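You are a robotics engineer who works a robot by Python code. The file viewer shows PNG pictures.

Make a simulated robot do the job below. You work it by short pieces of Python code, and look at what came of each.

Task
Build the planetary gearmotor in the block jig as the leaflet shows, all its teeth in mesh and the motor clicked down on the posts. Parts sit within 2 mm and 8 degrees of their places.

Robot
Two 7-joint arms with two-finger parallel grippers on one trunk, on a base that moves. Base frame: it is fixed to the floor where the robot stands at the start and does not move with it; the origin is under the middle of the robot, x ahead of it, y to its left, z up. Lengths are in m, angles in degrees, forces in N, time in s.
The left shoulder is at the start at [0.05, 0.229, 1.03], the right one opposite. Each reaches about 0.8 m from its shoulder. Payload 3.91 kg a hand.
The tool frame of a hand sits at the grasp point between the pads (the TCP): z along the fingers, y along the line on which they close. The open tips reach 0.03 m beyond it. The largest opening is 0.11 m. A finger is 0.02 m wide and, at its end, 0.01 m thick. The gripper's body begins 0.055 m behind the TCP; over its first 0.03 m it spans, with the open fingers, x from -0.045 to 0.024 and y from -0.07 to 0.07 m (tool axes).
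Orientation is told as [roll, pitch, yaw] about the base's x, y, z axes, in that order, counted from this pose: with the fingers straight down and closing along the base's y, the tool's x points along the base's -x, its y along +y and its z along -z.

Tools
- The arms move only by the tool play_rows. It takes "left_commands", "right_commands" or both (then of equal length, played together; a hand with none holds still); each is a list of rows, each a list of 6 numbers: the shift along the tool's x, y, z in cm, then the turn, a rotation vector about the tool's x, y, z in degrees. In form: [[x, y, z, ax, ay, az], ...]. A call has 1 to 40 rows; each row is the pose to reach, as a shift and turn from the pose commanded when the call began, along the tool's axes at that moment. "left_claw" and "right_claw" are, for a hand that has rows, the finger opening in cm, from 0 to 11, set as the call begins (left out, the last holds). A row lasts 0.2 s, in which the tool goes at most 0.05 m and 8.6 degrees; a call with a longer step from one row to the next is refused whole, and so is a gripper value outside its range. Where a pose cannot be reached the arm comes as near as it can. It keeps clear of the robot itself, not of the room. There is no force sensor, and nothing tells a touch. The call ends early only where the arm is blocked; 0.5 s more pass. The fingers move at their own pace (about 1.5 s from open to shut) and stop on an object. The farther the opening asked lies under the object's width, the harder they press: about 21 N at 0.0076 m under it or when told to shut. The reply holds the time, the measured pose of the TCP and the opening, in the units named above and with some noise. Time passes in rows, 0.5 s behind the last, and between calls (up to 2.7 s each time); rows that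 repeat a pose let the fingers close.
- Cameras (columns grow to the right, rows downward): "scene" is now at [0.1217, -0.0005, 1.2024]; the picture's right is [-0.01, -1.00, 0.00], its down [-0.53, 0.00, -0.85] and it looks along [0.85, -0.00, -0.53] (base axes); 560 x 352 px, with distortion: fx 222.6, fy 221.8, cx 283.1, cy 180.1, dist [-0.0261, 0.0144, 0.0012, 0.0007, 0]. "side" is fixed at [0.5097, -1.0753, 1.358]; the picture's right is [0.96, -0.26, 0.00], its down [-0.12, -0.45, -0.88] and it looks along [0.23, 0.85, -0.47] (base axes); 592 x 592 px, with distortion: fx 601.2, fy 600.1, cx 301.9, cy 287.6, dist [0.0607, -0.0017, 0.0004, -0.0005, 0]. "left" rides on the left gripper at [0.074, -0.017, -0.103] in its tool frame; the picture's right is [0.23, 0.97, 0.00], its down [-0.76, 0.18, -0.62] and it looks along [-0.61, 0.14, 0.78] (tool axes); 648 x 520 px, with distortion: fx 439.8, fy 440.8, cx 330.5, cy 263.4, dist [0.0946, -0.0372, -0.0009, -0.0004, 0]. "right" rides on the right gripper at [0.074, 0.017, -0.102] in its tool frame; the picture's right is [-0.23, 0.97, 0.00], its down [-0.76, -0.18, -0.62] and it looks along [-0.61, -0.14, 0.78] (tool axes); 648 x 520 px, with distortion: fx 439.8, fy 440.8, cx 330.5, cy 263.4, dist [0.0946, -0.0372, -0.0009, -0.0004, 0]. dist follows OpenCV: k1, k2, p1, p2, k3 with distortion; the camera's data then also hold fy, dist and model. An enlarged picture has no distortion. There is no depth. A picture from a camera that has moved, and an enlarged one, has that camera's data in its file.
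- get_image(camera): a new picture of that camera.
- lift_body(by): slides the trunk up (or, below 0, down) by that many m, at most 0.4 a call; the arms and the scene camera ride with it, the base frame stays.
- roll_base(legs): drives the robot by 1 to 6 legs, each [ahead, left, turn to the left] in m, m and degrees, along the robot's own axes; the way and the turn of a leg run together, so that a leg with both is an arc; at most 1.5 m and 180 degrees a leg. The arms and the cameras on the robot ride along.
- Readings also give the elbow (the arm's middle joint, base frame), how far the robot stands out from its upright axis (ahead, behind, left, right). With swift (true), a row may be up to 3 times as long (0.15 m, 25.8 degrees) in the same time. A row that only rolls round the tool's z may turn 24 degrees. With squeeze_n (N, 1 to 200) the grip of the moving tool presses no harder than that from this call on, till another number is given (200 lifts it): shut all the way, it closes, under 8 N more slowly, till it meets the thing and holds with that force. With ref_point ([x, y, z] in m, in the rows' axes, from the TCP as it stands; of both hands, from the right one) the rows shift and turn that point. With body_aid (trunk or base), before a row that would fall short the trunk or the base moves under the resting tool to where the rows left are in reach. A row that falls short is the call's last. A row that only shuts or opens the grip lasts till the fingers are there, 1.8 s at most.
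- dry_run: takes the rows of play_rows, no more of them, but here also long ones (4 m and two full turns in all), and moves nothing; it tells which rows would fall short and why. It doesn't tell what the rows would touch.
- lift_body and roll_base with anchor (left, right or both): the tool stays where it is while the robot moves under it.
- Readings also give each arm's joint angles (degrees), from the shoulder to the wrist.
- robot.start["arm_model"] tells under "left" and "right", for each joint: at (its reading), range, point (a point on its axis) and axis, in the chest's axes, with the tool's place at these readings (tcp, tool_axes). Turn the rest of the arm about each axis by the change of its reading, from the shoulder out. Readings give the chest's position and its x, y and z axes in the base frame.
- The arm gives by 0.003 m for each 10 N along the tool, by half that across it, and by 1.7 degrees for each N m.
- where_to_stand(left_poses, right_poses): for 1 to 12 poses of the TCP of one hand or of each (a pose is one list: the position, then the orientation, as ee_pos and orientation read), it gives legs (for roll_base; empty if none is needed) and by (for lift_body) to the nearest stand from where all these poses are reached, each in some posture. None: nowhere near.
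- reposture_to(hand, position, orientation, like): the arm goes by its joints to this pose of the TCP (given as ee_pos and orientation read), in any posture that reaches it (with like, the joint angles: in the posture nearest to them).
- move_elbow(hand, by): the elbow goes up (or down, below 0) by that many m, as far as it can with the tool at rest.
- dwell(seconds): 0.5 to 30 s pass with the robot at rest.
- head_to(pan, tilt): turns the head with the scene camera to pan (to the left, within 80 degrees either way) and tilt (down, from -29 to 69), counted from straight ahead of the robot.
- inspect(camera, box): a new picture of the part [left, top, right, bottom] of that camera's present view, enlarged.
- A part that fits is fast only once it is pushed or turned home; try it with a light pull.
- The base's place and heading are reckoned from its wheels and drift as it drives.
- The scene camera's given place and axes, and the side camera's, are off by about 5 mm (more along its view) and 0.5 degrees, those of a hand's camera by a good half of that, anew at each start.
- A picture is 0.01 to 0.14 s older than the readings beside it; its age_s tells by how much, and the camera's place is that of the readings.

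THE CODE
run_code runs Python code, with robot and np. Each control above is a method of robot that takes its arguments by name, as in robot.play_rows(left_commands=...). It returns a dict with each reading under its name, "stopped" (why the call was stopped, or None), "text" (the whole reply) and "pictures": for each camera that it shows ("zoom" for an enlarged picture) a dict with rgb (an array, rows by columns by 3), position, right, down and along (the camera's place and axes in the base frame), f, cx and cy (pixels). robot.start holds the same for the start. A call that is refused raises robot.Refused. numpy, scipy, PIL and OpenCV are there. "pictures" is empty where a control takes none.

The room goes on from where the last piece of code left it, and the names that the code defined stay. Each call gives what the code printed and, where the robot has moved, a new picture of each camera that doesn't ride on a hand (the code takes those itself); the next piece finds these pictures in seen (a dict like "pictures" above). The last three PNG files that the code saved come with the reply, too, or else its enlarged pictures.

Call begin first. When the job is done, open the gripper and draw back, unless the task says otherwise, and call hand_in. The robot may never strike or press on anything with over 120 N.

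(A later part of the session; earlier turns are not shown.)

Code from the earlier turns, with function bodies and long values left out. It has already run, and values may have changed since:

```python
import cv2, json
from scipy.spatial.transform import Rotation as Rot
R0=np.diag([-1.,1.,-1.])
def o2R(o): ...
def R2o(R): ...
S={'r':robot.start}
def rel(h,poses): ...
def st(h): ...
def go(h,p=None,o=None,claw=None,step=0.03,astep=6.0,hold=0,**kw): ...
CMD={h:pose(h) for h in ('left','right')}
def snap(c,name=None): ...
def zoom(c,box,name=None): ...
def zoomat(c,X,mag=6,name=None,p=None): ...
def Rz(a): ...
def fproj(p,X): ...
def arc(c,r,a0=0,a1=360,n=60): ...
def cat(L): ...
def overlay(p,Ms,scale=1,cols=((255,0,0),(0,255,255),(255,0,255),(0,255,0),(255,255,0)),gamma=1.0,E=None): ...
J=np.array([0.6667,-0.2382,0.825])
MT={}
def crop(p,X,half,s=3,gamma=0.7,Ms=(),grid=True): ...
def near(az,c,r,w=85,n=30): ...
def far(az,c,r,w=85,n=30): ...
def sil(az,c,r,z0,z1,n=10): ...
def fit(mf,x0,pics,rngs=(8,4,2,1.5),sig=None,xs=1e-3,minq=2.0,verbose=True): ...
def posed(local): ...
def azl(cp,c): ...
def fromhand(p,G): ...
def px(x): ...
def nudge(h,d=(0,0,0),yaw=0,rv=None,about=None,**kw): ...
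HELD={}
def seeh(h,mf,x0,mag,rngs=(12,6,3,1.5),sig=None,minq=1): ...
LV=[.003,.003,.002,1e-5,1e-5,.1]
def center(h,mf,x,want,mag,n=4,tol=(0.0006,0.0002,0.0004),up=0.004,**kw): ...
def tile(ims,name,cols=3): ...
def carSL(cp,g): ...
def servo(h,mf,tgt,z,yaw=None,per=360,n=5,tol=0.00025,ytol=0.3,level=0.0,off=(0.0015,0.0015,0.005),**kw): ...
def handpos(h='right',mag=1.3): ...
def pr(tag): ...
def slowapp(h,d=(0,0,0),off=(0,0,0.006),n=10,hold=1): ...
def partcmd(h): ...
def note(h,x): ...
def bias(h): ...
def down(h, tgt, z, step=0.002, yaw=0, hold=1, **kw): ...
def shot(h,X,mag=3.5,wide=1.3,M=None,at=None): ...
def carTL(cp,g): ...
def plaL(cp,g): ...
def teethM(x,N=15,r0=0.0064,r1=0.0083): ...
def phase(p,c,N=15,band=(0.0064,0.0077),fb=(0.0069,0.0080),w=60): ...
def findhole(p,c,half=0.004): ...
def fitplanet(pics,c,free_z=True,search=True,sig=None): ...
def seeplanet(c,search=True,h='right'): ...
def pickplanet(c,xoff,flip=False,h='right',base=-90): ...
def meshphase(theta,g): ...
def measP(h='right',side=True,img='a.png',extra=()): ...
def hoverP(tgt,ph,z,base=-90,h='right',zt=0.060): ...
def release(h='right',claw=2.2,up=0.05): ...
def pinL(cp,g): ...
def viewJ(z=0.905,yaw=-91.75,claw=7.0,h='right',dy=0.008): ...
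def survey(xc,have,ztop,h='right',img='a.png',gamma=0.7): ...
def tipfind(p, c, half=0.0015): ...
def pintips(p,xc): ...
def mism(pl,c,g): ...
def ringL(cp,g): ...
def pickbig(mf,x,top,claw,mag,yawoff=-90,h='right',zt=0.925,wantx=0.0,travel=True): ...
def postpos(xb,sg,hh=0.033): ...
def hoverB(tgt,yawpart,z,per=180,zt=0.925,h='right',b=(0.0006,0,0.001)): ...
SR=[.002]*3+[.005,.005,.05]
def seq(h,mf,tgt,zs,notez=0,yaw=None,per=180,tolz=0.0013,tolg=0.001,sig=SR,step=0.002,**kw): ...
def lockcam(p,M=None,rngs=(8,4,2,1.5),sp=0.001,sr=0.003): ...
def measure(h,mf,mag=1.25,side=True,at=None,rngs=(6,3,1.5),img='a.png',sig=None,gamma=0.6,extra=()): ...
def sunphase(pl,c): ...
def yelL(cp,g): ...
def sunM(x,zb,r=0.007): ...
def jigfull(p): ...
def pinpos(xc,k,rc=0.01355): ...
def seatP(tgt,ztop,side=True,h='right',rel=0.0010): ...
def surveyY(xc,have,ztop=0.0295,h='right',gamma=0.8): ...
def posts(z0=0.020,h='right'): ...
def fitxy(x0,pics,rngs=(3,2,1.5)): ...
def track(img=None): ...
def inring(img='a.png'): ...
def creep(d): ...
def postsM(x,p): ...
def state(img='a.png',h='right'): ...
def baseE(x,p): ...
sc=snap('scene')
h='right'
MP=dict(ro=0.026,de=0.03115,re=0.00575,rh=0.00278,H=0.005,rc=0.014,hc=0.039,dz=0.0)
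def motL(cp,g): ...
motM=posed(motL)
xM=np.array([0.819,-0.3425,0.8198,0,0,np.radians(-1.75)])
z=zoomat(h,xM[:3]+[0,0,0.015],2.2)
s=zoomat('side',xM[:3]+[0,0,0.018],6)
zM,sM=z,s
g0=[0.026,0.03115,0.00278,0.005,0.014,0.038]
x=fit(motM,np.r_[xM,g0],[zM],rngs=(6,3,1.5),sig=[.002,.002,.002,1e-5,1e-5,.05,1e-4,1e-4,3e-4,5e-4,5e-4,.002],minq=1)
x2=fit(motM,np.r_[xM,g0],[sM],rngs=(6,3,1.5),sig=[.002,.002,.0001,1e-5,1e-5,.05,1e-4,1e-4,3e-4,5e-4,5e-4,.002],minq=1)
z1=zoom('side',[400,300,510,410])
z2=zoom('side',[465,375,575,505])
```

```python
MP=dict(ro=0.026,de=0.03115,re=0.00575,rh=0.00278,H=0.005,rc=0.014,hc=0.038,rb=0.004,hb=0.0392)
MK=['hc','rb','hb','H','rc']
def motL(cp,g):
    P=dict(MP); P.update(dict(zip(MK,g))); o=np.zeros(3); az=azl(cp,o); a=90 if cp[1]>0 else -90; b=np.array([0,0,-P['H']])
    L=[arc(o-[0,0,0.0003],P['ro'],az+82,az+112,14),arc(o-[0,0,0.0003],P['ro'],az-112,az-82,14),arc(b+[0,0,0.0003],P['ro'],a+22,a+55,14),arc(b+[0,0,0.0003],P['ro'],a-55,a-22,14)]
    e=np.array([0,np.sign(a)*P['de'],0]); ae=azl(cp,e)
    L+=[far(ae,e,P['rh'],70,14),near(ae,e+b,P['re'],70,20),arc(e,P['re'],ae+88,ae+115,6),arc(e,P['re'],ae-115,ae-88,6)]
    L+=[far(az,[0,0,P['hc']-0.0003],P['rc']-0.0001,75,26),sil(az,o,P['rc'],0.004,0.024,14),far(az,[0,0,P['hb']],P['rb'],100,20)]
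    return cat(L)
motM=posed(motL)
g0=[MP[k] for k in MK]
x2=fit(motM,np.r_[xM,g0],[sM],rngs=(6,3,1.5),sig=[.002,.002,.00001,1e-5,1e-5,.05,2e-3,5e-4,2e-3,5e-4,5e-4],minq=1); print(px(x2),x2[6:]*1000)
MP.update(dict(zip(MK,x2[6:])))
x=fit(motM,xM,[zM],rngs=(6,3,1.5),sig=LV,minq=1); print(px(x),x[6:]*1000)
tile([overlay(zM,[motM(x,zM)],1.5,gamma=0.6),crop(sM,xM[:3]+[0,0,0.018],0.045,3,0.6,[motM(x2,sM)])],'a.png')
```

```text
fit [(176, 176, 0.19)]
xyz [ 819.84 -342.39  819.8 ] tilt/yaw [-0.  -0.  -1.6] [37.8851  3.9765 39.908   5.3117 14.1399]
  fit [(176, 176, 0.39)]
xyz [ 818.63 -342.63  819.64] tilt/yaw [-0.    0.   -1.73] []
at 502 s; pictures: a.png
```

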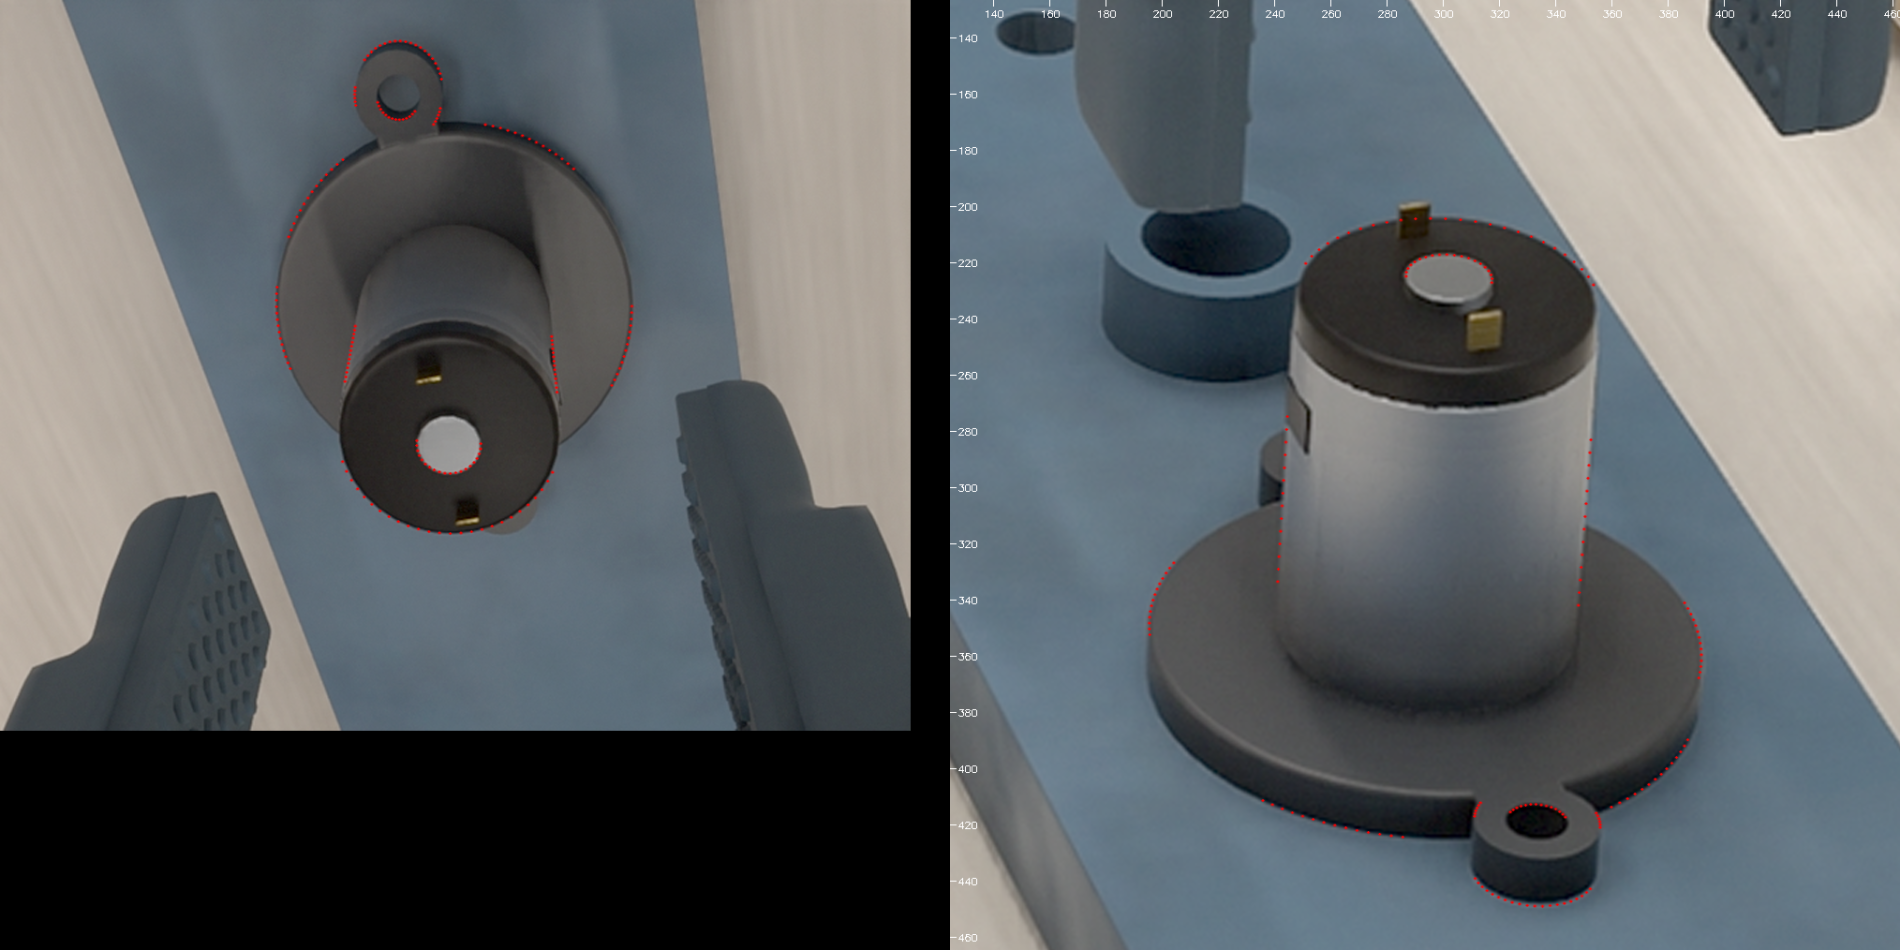

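```python
xM=x.copy()
go(h,[xM[0]-0.0007,xM[1],0.905],claw=4.2,hold=1,quiet=True)
go(h,[xM[0]-0.0007,xM[1],xM[2]+0.041],step=0.008,hold=1,quiet=True)
xM=pickbig(motM,xM,0.032,4.2,1.7,travel=False)
s=zoomat('side',xM[:3]+[0,0,0.018],6)
tile([overlay(S['z'],[motM(xM,S['z'])],1.5,gamma=0.6),crop(s,xM[:3]+[0,0,0.018],0.045,3,0.6,[])],'a.png'); st(h)
```

```text
xyz [ 818.94 -342.77  820.16] tilt/yaw [-0.   0.  -1.7] in hand [-0.37 -0.22 41.7 ] rot [-0.02 -0.16 89.84]
[85.2, 38.2, -102.9, 66.4, -86.9, 73.9, -59.8]
   xyz [ 819.49 -342.76  820.17] tilt/yaw [ 0.  -0.  -1.6] in hand [ 1.02  0.33 32.76] rot [ 0.01 -0.09 89.9 ]
   xyz [ 818.81 -342.96  819.62] tilt/yaw [ 0.   -0.   -1.65] in hand [ 0.2  -0.1  32.69] rot [ 0.02 -0.1  89.93]
right t=505.2 [ 0.8195 -0.3427  0.8526] [0.0, 0.1, -91.6] w 0.0418 err mm [ 1.6 -0.3  1.4]
at 505 s; pictures: scene, side, a.png
```

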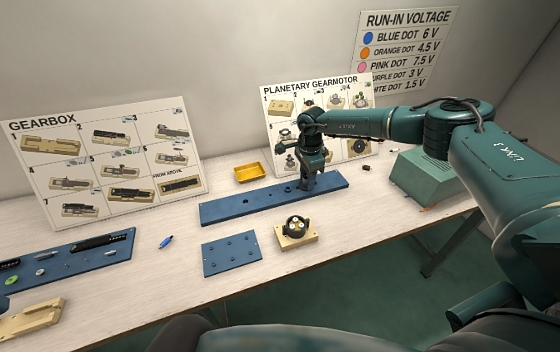

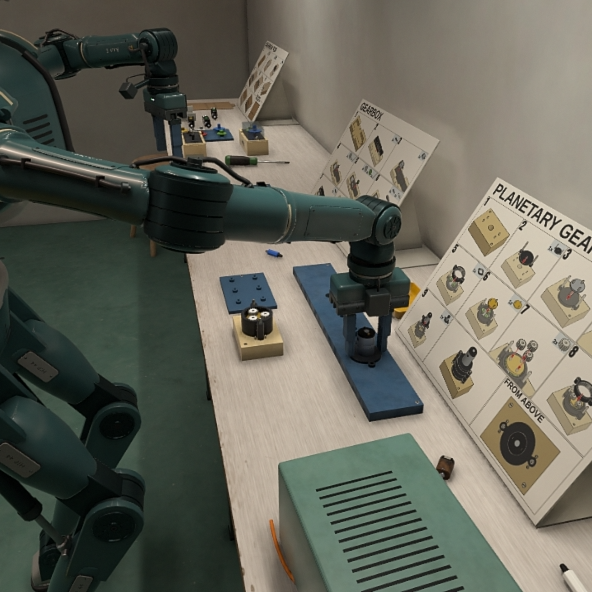

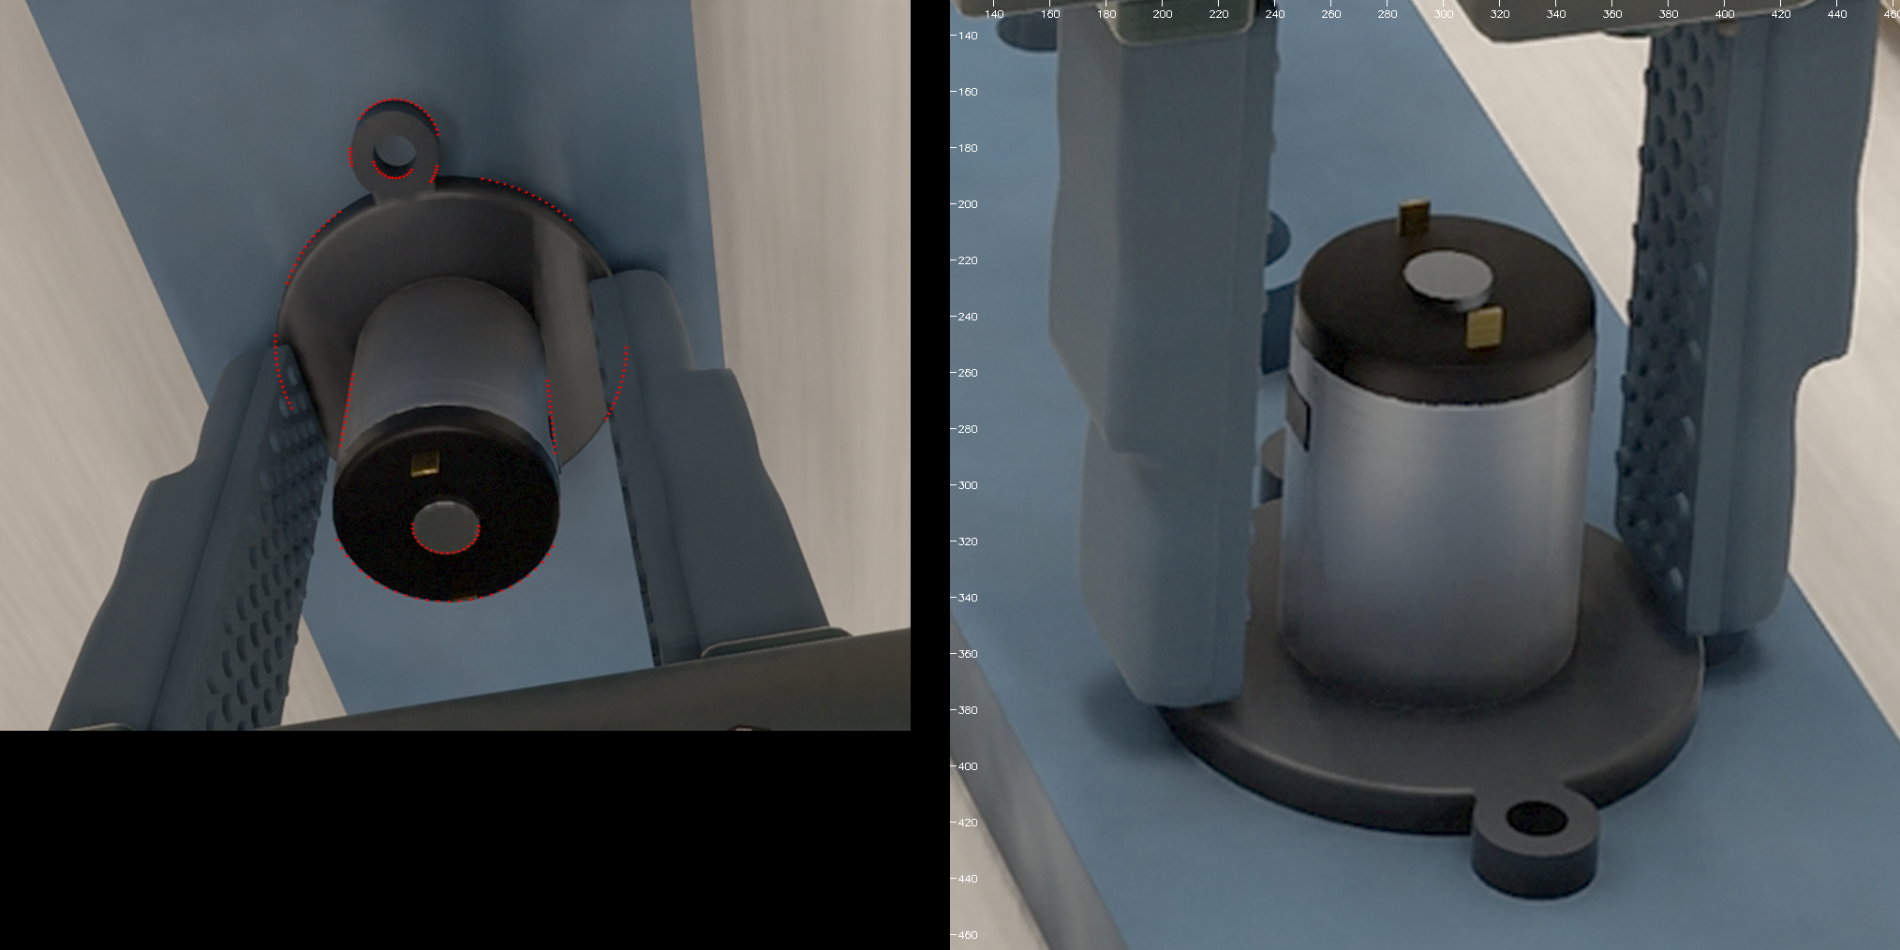

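```python
def motGL(cp,g):
    P=dict(MP); P.update(dict(zip(MK,g))); o=np.zeros(3); az=azl(cp,o); a=90 if cp[1]>0 else -90; b=np.array([0,0,-P['H']])
    L=[arc(b+[0,0,0.0003],P['ro'],a+20,a+58,20),arc(b+[0,0,0.0003],P['ro'],a-58,a-20,20)]
    e=np.array([0,np.sign(a)*P['de'],0]); ae=azl(cp,e)
    L+=[far(ae,e,P['rh'],70,14),near(ae,e+b,P['re'],70,20),arc(e,P['re'],ae+88,ae+115,6),arc(e,P['re'],ae-115,ae-88,6)]
    L+=[far(az,[0,0,P['hc']-0.0003],P['rc']-0.0001,50,22),far(az,[0,0,P['hb']],P['rb'],100,24)]
    return cat(L)
motGM=posed(motGL)
xM=seeh(h,motGM,xM,1.7,sig=LV,rngs=(4,2,1.5))
go(h,claw=0,hold=6,squeeze_n=8)
go(h,claw=0,hold=4,squeeze_n=200)
xM=seeh(h,motGM,xM,1.7,sig=LV,rngs=(4,2,1.5)); HELD[h]=S['G']
nudge(h,[0,0,0.004],step=0.001,hold=1)
p=snap(h); x=seeh(h,motGM,fromhand(p,HELD[h]),1.7,sig=SR,rngs=(4,2,1.5))
s=zoomat('side',x[:3]+[0,0,0.018],6)
tile([overlay(S['z'],[motGM(x,S['z'])],1.5,gamma=0.6),crop(s,x[:3]+[0,0,0.018],0.045,3,0.6,[])],'a.png')
```

```text
xyz [ 818.87 -342.96  819.68] tilt/yaw [ 0.   -0.   -1.55] in hand [ 0.2  -0.04 32.63] rot [ 0.02 -0.1  90.04]
right t=507.8 [ 0.8194 -0.3427  0.8525] [0.0, 0.1, -91.6] w 0.0276 err mm [ 1.5 -0.3  1.3]
right t=508.9 [ 0.8194 -0.3427  0.8525] [0.0, 0.1, -91.6] w 0.0273 err mm [ 1.5 -0.3  1.3]
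   xyz [ 819.01 -342.94  819.71] tilt/yaw [ 0.   -0.   -1.53] in hand [ 0.22  0.15 32.49] rot [ 0.02 -0.1  90.06]
right t=510.1 [ 0.8197 -0.3424  0.8561] [0.0, 0.1, -91.6] w 0.0273 err mm [ 1.8 -0.   0.9]
   xyz [ 819.5  -341.95  823.62] tilt/yaw [ 1.02 -0.22 -1.74] in hand [ 0.06 -0.02 33.23] rot [ 0.17  0.89 89.77]
at 510 s; pictures: scene, side, a.png
```

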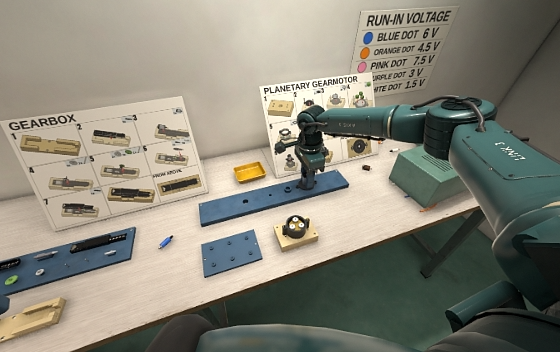

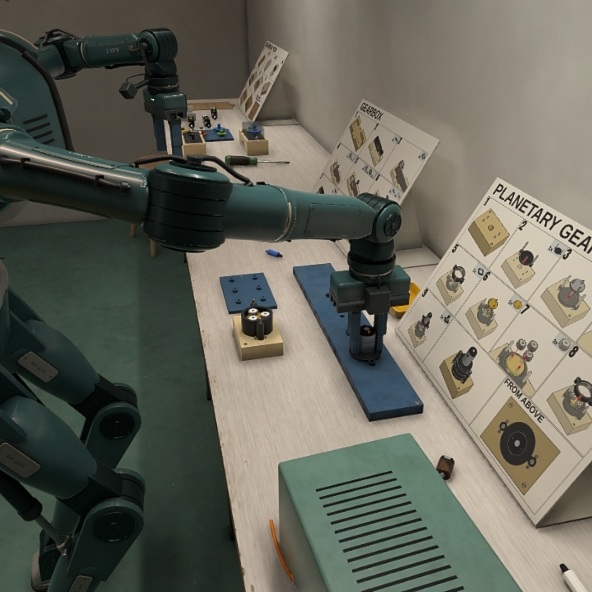

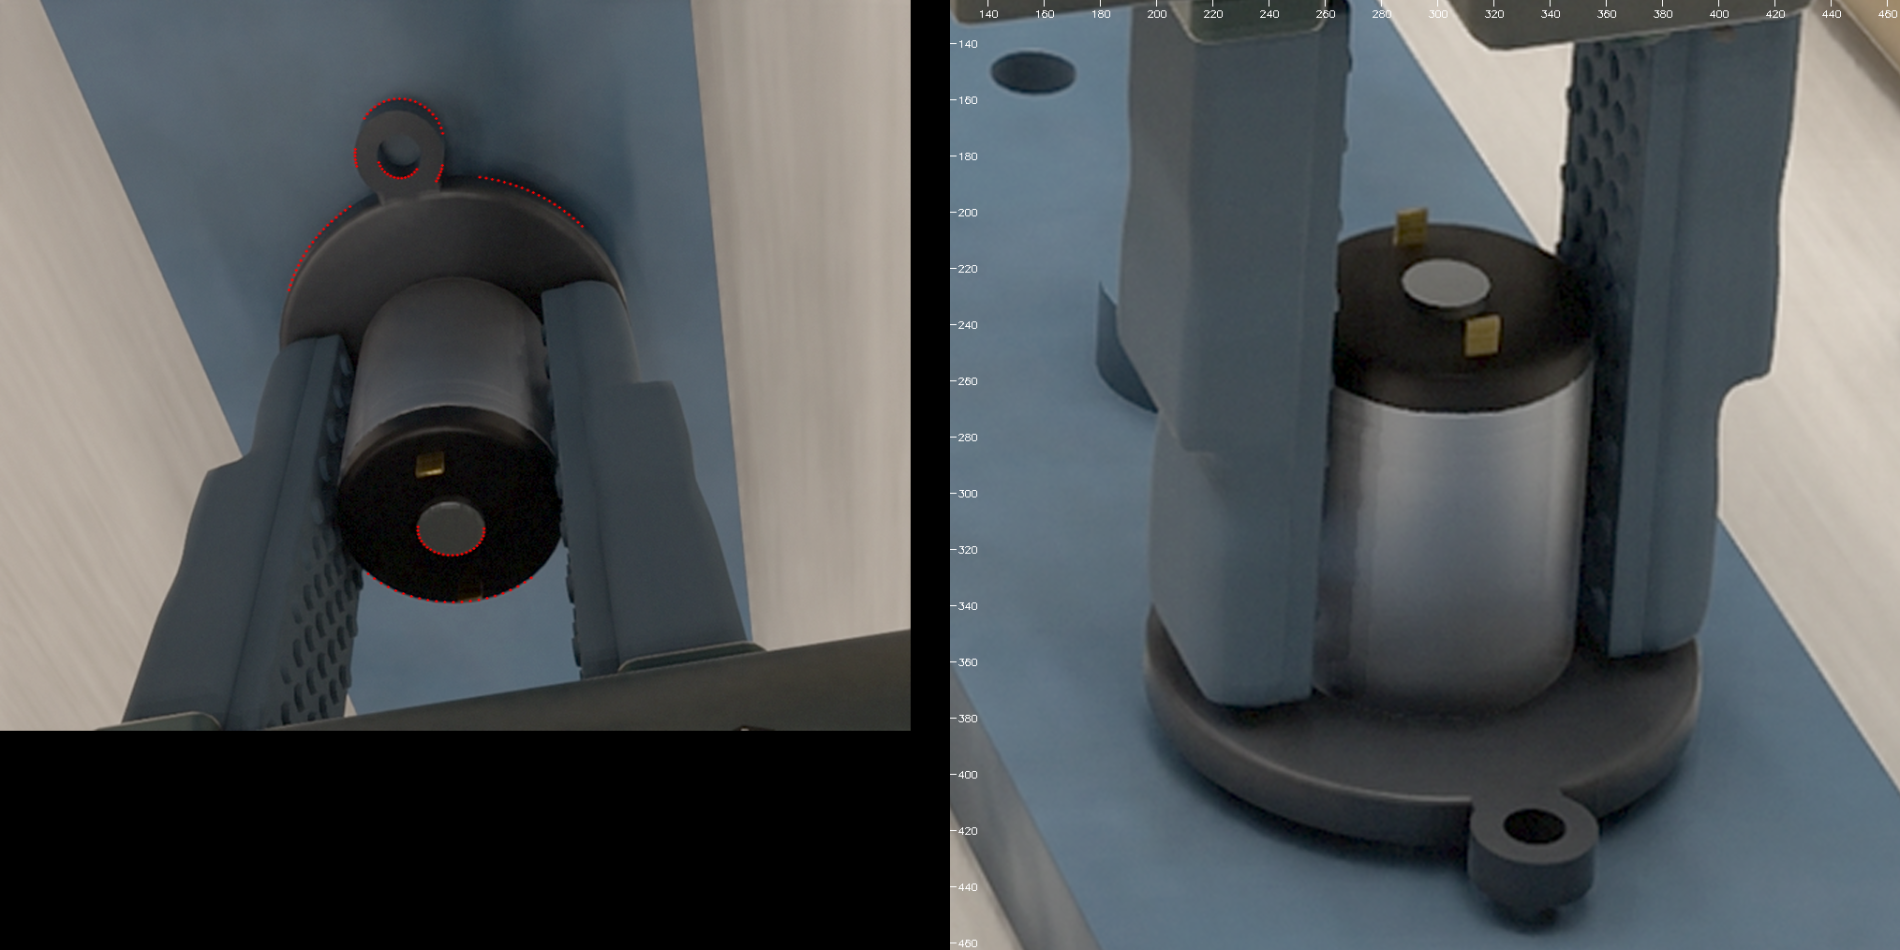

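```python
nudge(h,[0,0,0.02],step=0.003,quiet=True)
go(h,[CMD[h][0][0],CMD[h][0][1],0.95],step=0.012,quiet=True)
go(h,[J[0],J[1],0.95],[0,0,-91.75],step=0.015,hold=1)
x=measure(h,motGM,sig=SR,mag=1.25,at=J+[0,0,0.03])
def obspose(az,t,dist,zc):
    R=Rz(az-180)@Rot.from_euler('y',-t,degrees=True).as_matrix()@R0
    c=np.r_[J[:2]+dist*np.array([np.cos(np.radians(az)),np.sin(np.radians(az))]),zc]
    return c-R@MT['left'][0],R
for az in (70,90,105,120):
  for t in (45,55):
    pp,R=obspose(az,t,0.25,0.89)
    r=robot.dry_run(left_commands=rel('left',[(pp+[0,0,0.08],R),(pp,R)]))
    print(az,t,np.round(pp,3),np.round(R2o(R),1),r['text'][:300])
```

```text
right t=517.0 [ 0.6677 -0.2379  0.9519] [0.0, 0.1, -91.6] w 0.0273 err mm [1.  0.3 1.9]
  fit [(129, 132, 0.53), (131, 132, 0.25)]
  jig q (78, 0.09, 0.01) rel xyz [ 0.77  0.78 94.81] tilt/yaw [-0.52 -0.04 -2.01] | in hand [ 0.28 -0.1  32.28] rot [ 0.07 -0.63 89.55]
70 45 [ 0.727 -0.132  0.869] [   0.  -45. -110.] left hand would fall short: row 1, 2 (row 1: joint 7 at its end (1 is at the shoulder); short by 0.165 m and 52.0 degrees; another posture of the arm reaches the last pose; with body_aid the robot looks for a place from which the rows are in reach)
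70 55 [ 0.727 -0.133  0.892] [   0.  -55. -110.] left hand would fall short: row 1, 2 (row 1: joint 7 at its end (1 is at the shoulder); short by 0.167 m and 54.0 degrees; another posture of the arm reaches the last pose; with body_aid the robot looks for a place from which the rows are in reach)
90 45 [ 0.687 -0.118  0.869] [  0. -45. -90.] left hand would fall short: row 1, 2 (row 1: joint 7 at its end (1 is at the shoulder); short by 0.078 m and 23.0 degrees; another posture of the arm reaches the last pose; with body_aid the robot looks for a place from which the rows are in reach)
90 55 [ 0.687 -0.119  0.892] [  0. -55. -90.] left hand would fall short: row 1, 2 (row 1: joint 7 at its end (1 is at the shoulder); short by 0.082 m and 25.0 degrees; another posture of the arm reaches the last pose; with body_aid the robot looks for a place from which the rows are in reach)
105 45 [ 0.655 -0.116  0.869] [  0. -45. -75.] every row is in reach
105 55 [ 0.656 -0.118  0.892] [  0. -55. -75.] every row is in reach
120 45 [ 0.624 -0.123  0.869] [  0. -45. -60.] every row is in reach
120 55 [ 0.625 -0.125  0.892] [ -0. -55. -60.] every row is in reach
at 517 s; pictures: scene, side, a.png
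```

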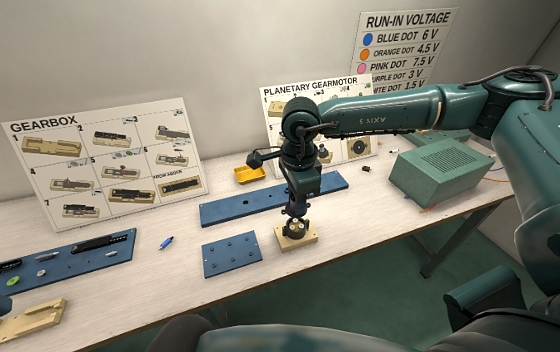

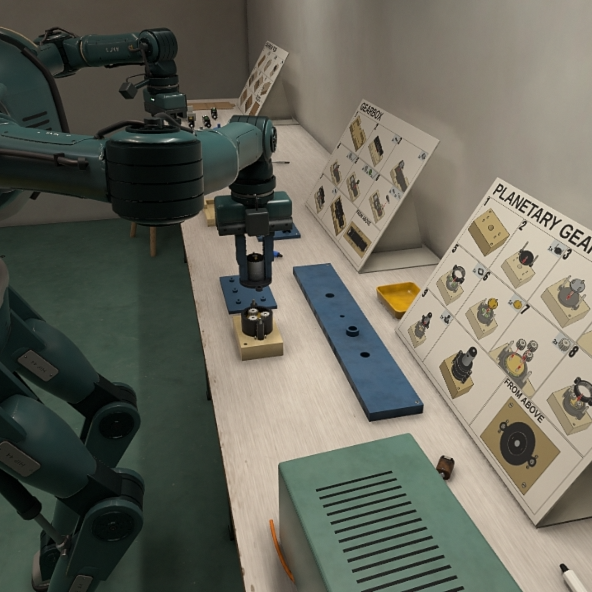

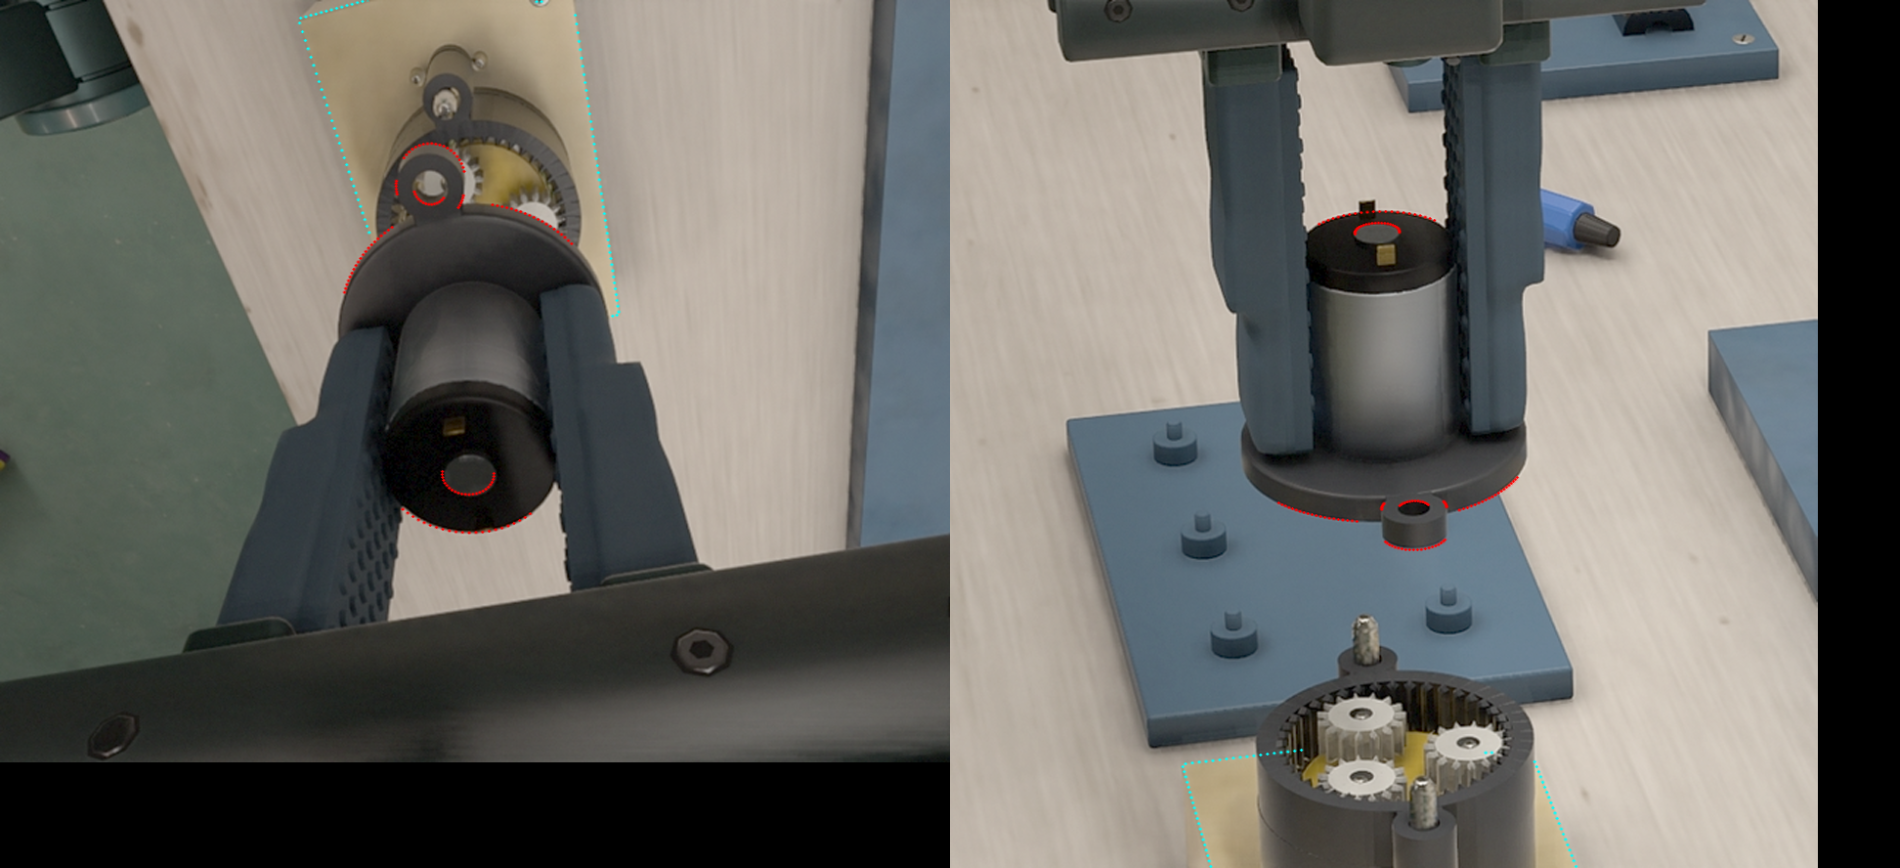

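```python
pp,RL_=obspose(125,55,0.255,0.885); print(pp)
wp=[(np.array([0.59,0.02,1.0]),RL_),(pp+[-0.01,0.04,0.04],RL_),(pp,RL_)]
r=robot.dry_run(left_commands=rel('left',wp)); print(r['text'][:300])
assert 'every row' in r['text']
go('left',wp[0][0],RL_,claw=10,step=0.025,astep=5)
go('left',wp[1][0],step=0.015,hold=1)
p=snap('left'); z=zoomat('left',J+[0,0,0.06],3,p=p)
tile([overlay(p,[],1.4,gamma=0.7),overlay(z,[],1.4,gamma=0.6)],'a.png')
```

```text
[ 0.6124 -0.1248  0.8868]
left hand would fall short: row 1, 2, 3 (row 1: joint 4 at its end (1 is at the shoulder); short by 0.145 m and 54.0 degrees; another posture of the arm reaches the last pose; with body_aid the robot looks for a place from which the rows are in reach)
Traceback (most recent call last):
  File "code105", line 4, in <module>
    assert 'every row' in r['text']
           ^^^^^^^^^^^^^^^^^^^^^^^^
AssertionError
at 517 s; pictures: scene, side
```

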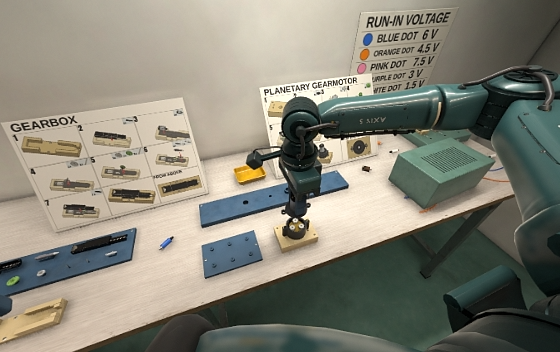

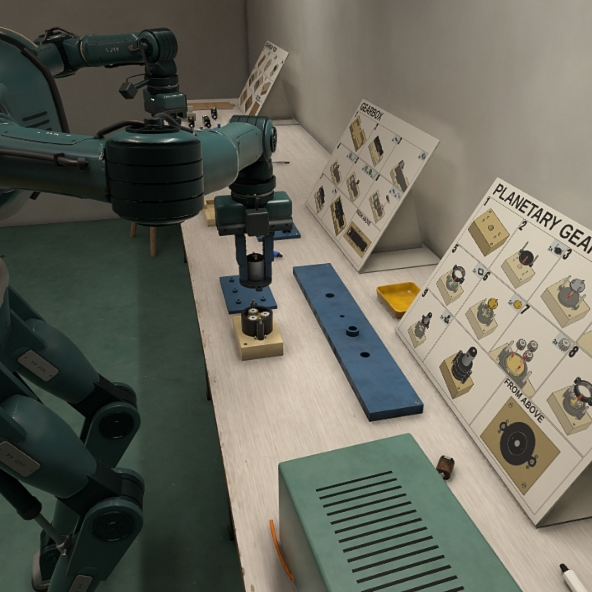

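```python
def tryp(wp):
    r=robot.dry_run(left_commands=rel('left',wp)); return r['text'][:200]
for az in (120,125):
  pp,RL_=obspose(az,55,0.255,0.885); yw=az-180
  wp=[(np.array([0.64,0.06,0.98]),o2R([0,-10,-30])),(np.array([0.62,-0.04,0.95]),o2R([0,-35,yw])),(pp+[0,0.02,0.035],RL_),(pp,RL_)]
  print(az,tryp(wp))
```

```text
120 every row is in reach
125 every row is in reach
at 517 s; pictures: scene, side
```

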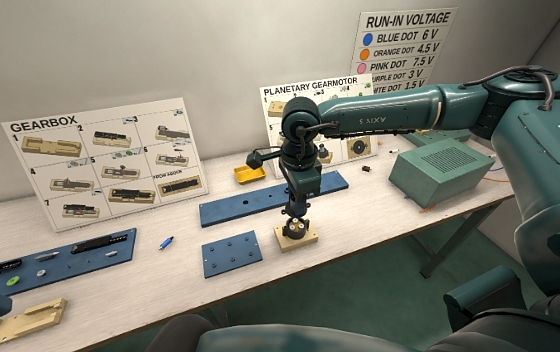

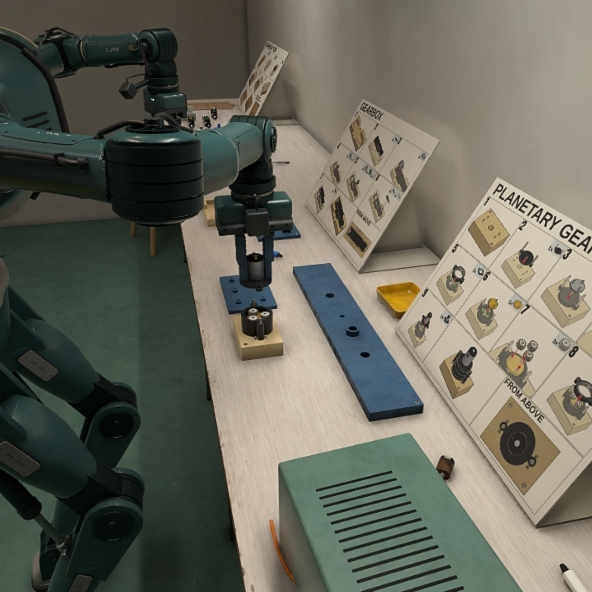

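```python
WPL=wp; PARKL=CMD['left']
go('left',wp[0][0],wp[0][1],claw=10,step=0.025,astep=5)
go('left',wp[1][0],wp[1][1],step=0.02,astep=5)
go('left',wp[2][0],wp[2][1],step=0.015,astep=4,hold=1); print(S['r']['left_joint angles'])
p=snap('left'); z=zoomat('left',J+[0,0,0.08],4,p=p)
tile([overlay(p,[],1.4,gamma=0.7),overlay(z,[],1.4,gamma=0.6)],'a.png')
```

```text
left t=519.6 [0.6397 0.0584 0.9817] [0.0, -10.2, -30.0] w 0.1 err mm [-0.3 -1.6  1.7]
left t=521.6 [ 0.6213 -0.0402  0.9493] [0.3, -34.8, -55.3] w 0.1 err mm [ 1.3 -0.2 -0.7]
left t=523.2 [ 0.6141 -0.1048  0.921 ] [0.0, -55.0, -55.1] w 0.1 err mm [ 1.7  0.  -0.8]
[60.1, 32.9, -90.3, 128.5, -160.7, 52.9, -127.1]
at 523 s; pictures: scene, side, a.png
```

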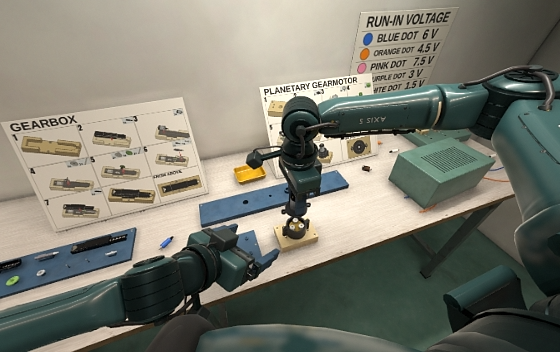

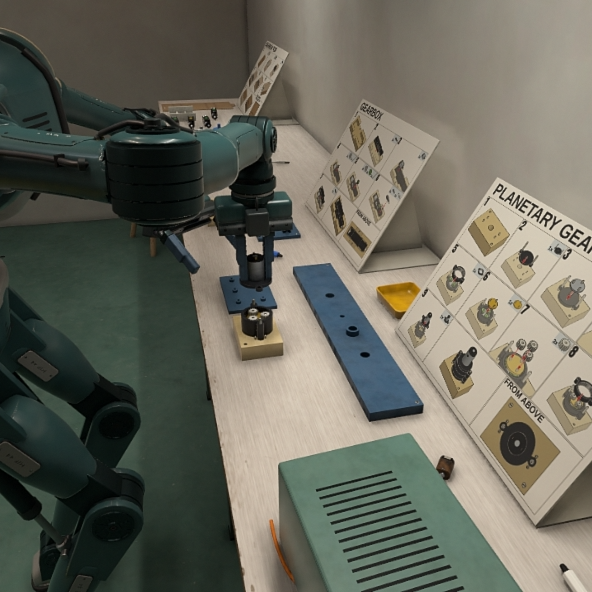

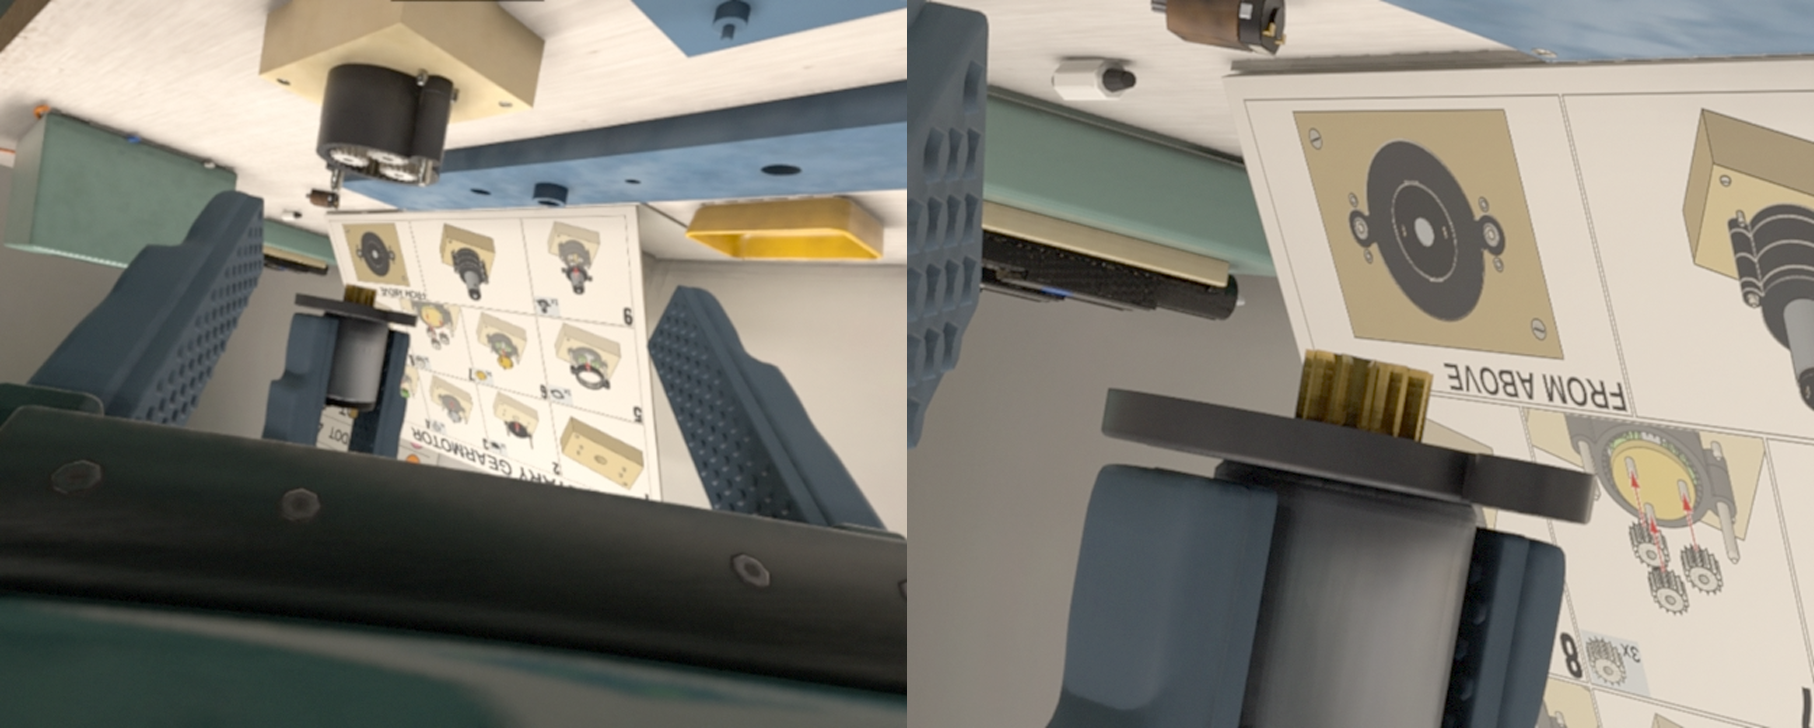

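```python
go('left',wp[3][0],wp[3][1],step=0.008,astep=4,hold=1); print(S['r']['left_joint angles'])
nudge('right',[0,0,0.012],step=0.006,hold=1)
x=measure(h,motGM,sig=SR,mag=1.25,at=J+[0,0,0.03],img=None)
p=snap('left'); z=zoomat('left',x[:3]+[0,0,-0.008],6,p=p); z2=zoomat('left',J+[0,0,0.025],4,p=p)
def upright(p,X,half=(0.04,0.022),sc=22000,gamma=0.6,Ms=()):
    # re-render as an upright view centred on X (sc px per m at X)
    c=np.array(p['position']); d=np.array(X)-c; D=np.linalg.norm(d); d/=D; rt=np.cross(d,[0,0,1]); rt/=np.linalg.norm(rt); up=np.cross(rt,d)
    W,H=int(2*half[0]*sc),int(2*half[1]*sc); u,v=np.meshgrid((np.arange(W)-W/2)/sc,(H/2-np.arange(H))/sc)
    P=np.array(X)+u[...,None]*rt+v[...,None]*up; uv=fproj(p,P.reshape(-1,3)).reshape(H,W,2).astype('f4')
    I=cv2.remap((255*(p['rgb']/255.)**gamma).astype('u1'),uv[...,0],uv[...,1],cv2.INTER_CUBIC)
    for k,M in enumerate(Ms):
        Q=(M[0] if isinstance(M,tuple) else M)-c; t=D/(Q@d)
        for a,b in zip(W/2+Q@rt*t*sc,H/2-Q@up*t*sc): cv2.circle(I,(int(a*16),int(b*16)),18,((255,0,0),(0,255,255),(255,0,255),(0,255,0))[k%4],-1,cv2.LINE_AA,4)
    return I
tile([upright(z,x[:3]+[0,0,-0.008],(0.04,0.016)),upright(z2,J+[0,0,0.022],(0.04,0.026))],'a.png',cols=1)
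zP=z; xP0=x.copy()
```

```text
left t=525.5 [ 0.6126 -0.1249  0.8867] [0.1, -54.9, -55.2] w 0.1 err mm [ 0.2 -0.1 -0.1]
[39.1, 27.2, -75.6, 123.0, -163.3, 55.3, -144.7]
right t=526.1 [ 0.668  -0.2363  0.9633] [0.0, 0.1, -91.6] w 0.0273 err mm [1.3 1.9 1.3]
  fit [(130, 132, 0.36), (132, 132, 0.21)]
  jig q (81, 0.09, 0.01) rel xyz [  0.83   1.21 106.05] tilt/yaw [-0.26  0.05 -1.77] | in hand [ 0.15 -0.06 32.54] rot [-0.05 -0.4  89.8 ]
at 526 s; pictures: scene, side, a.png
```

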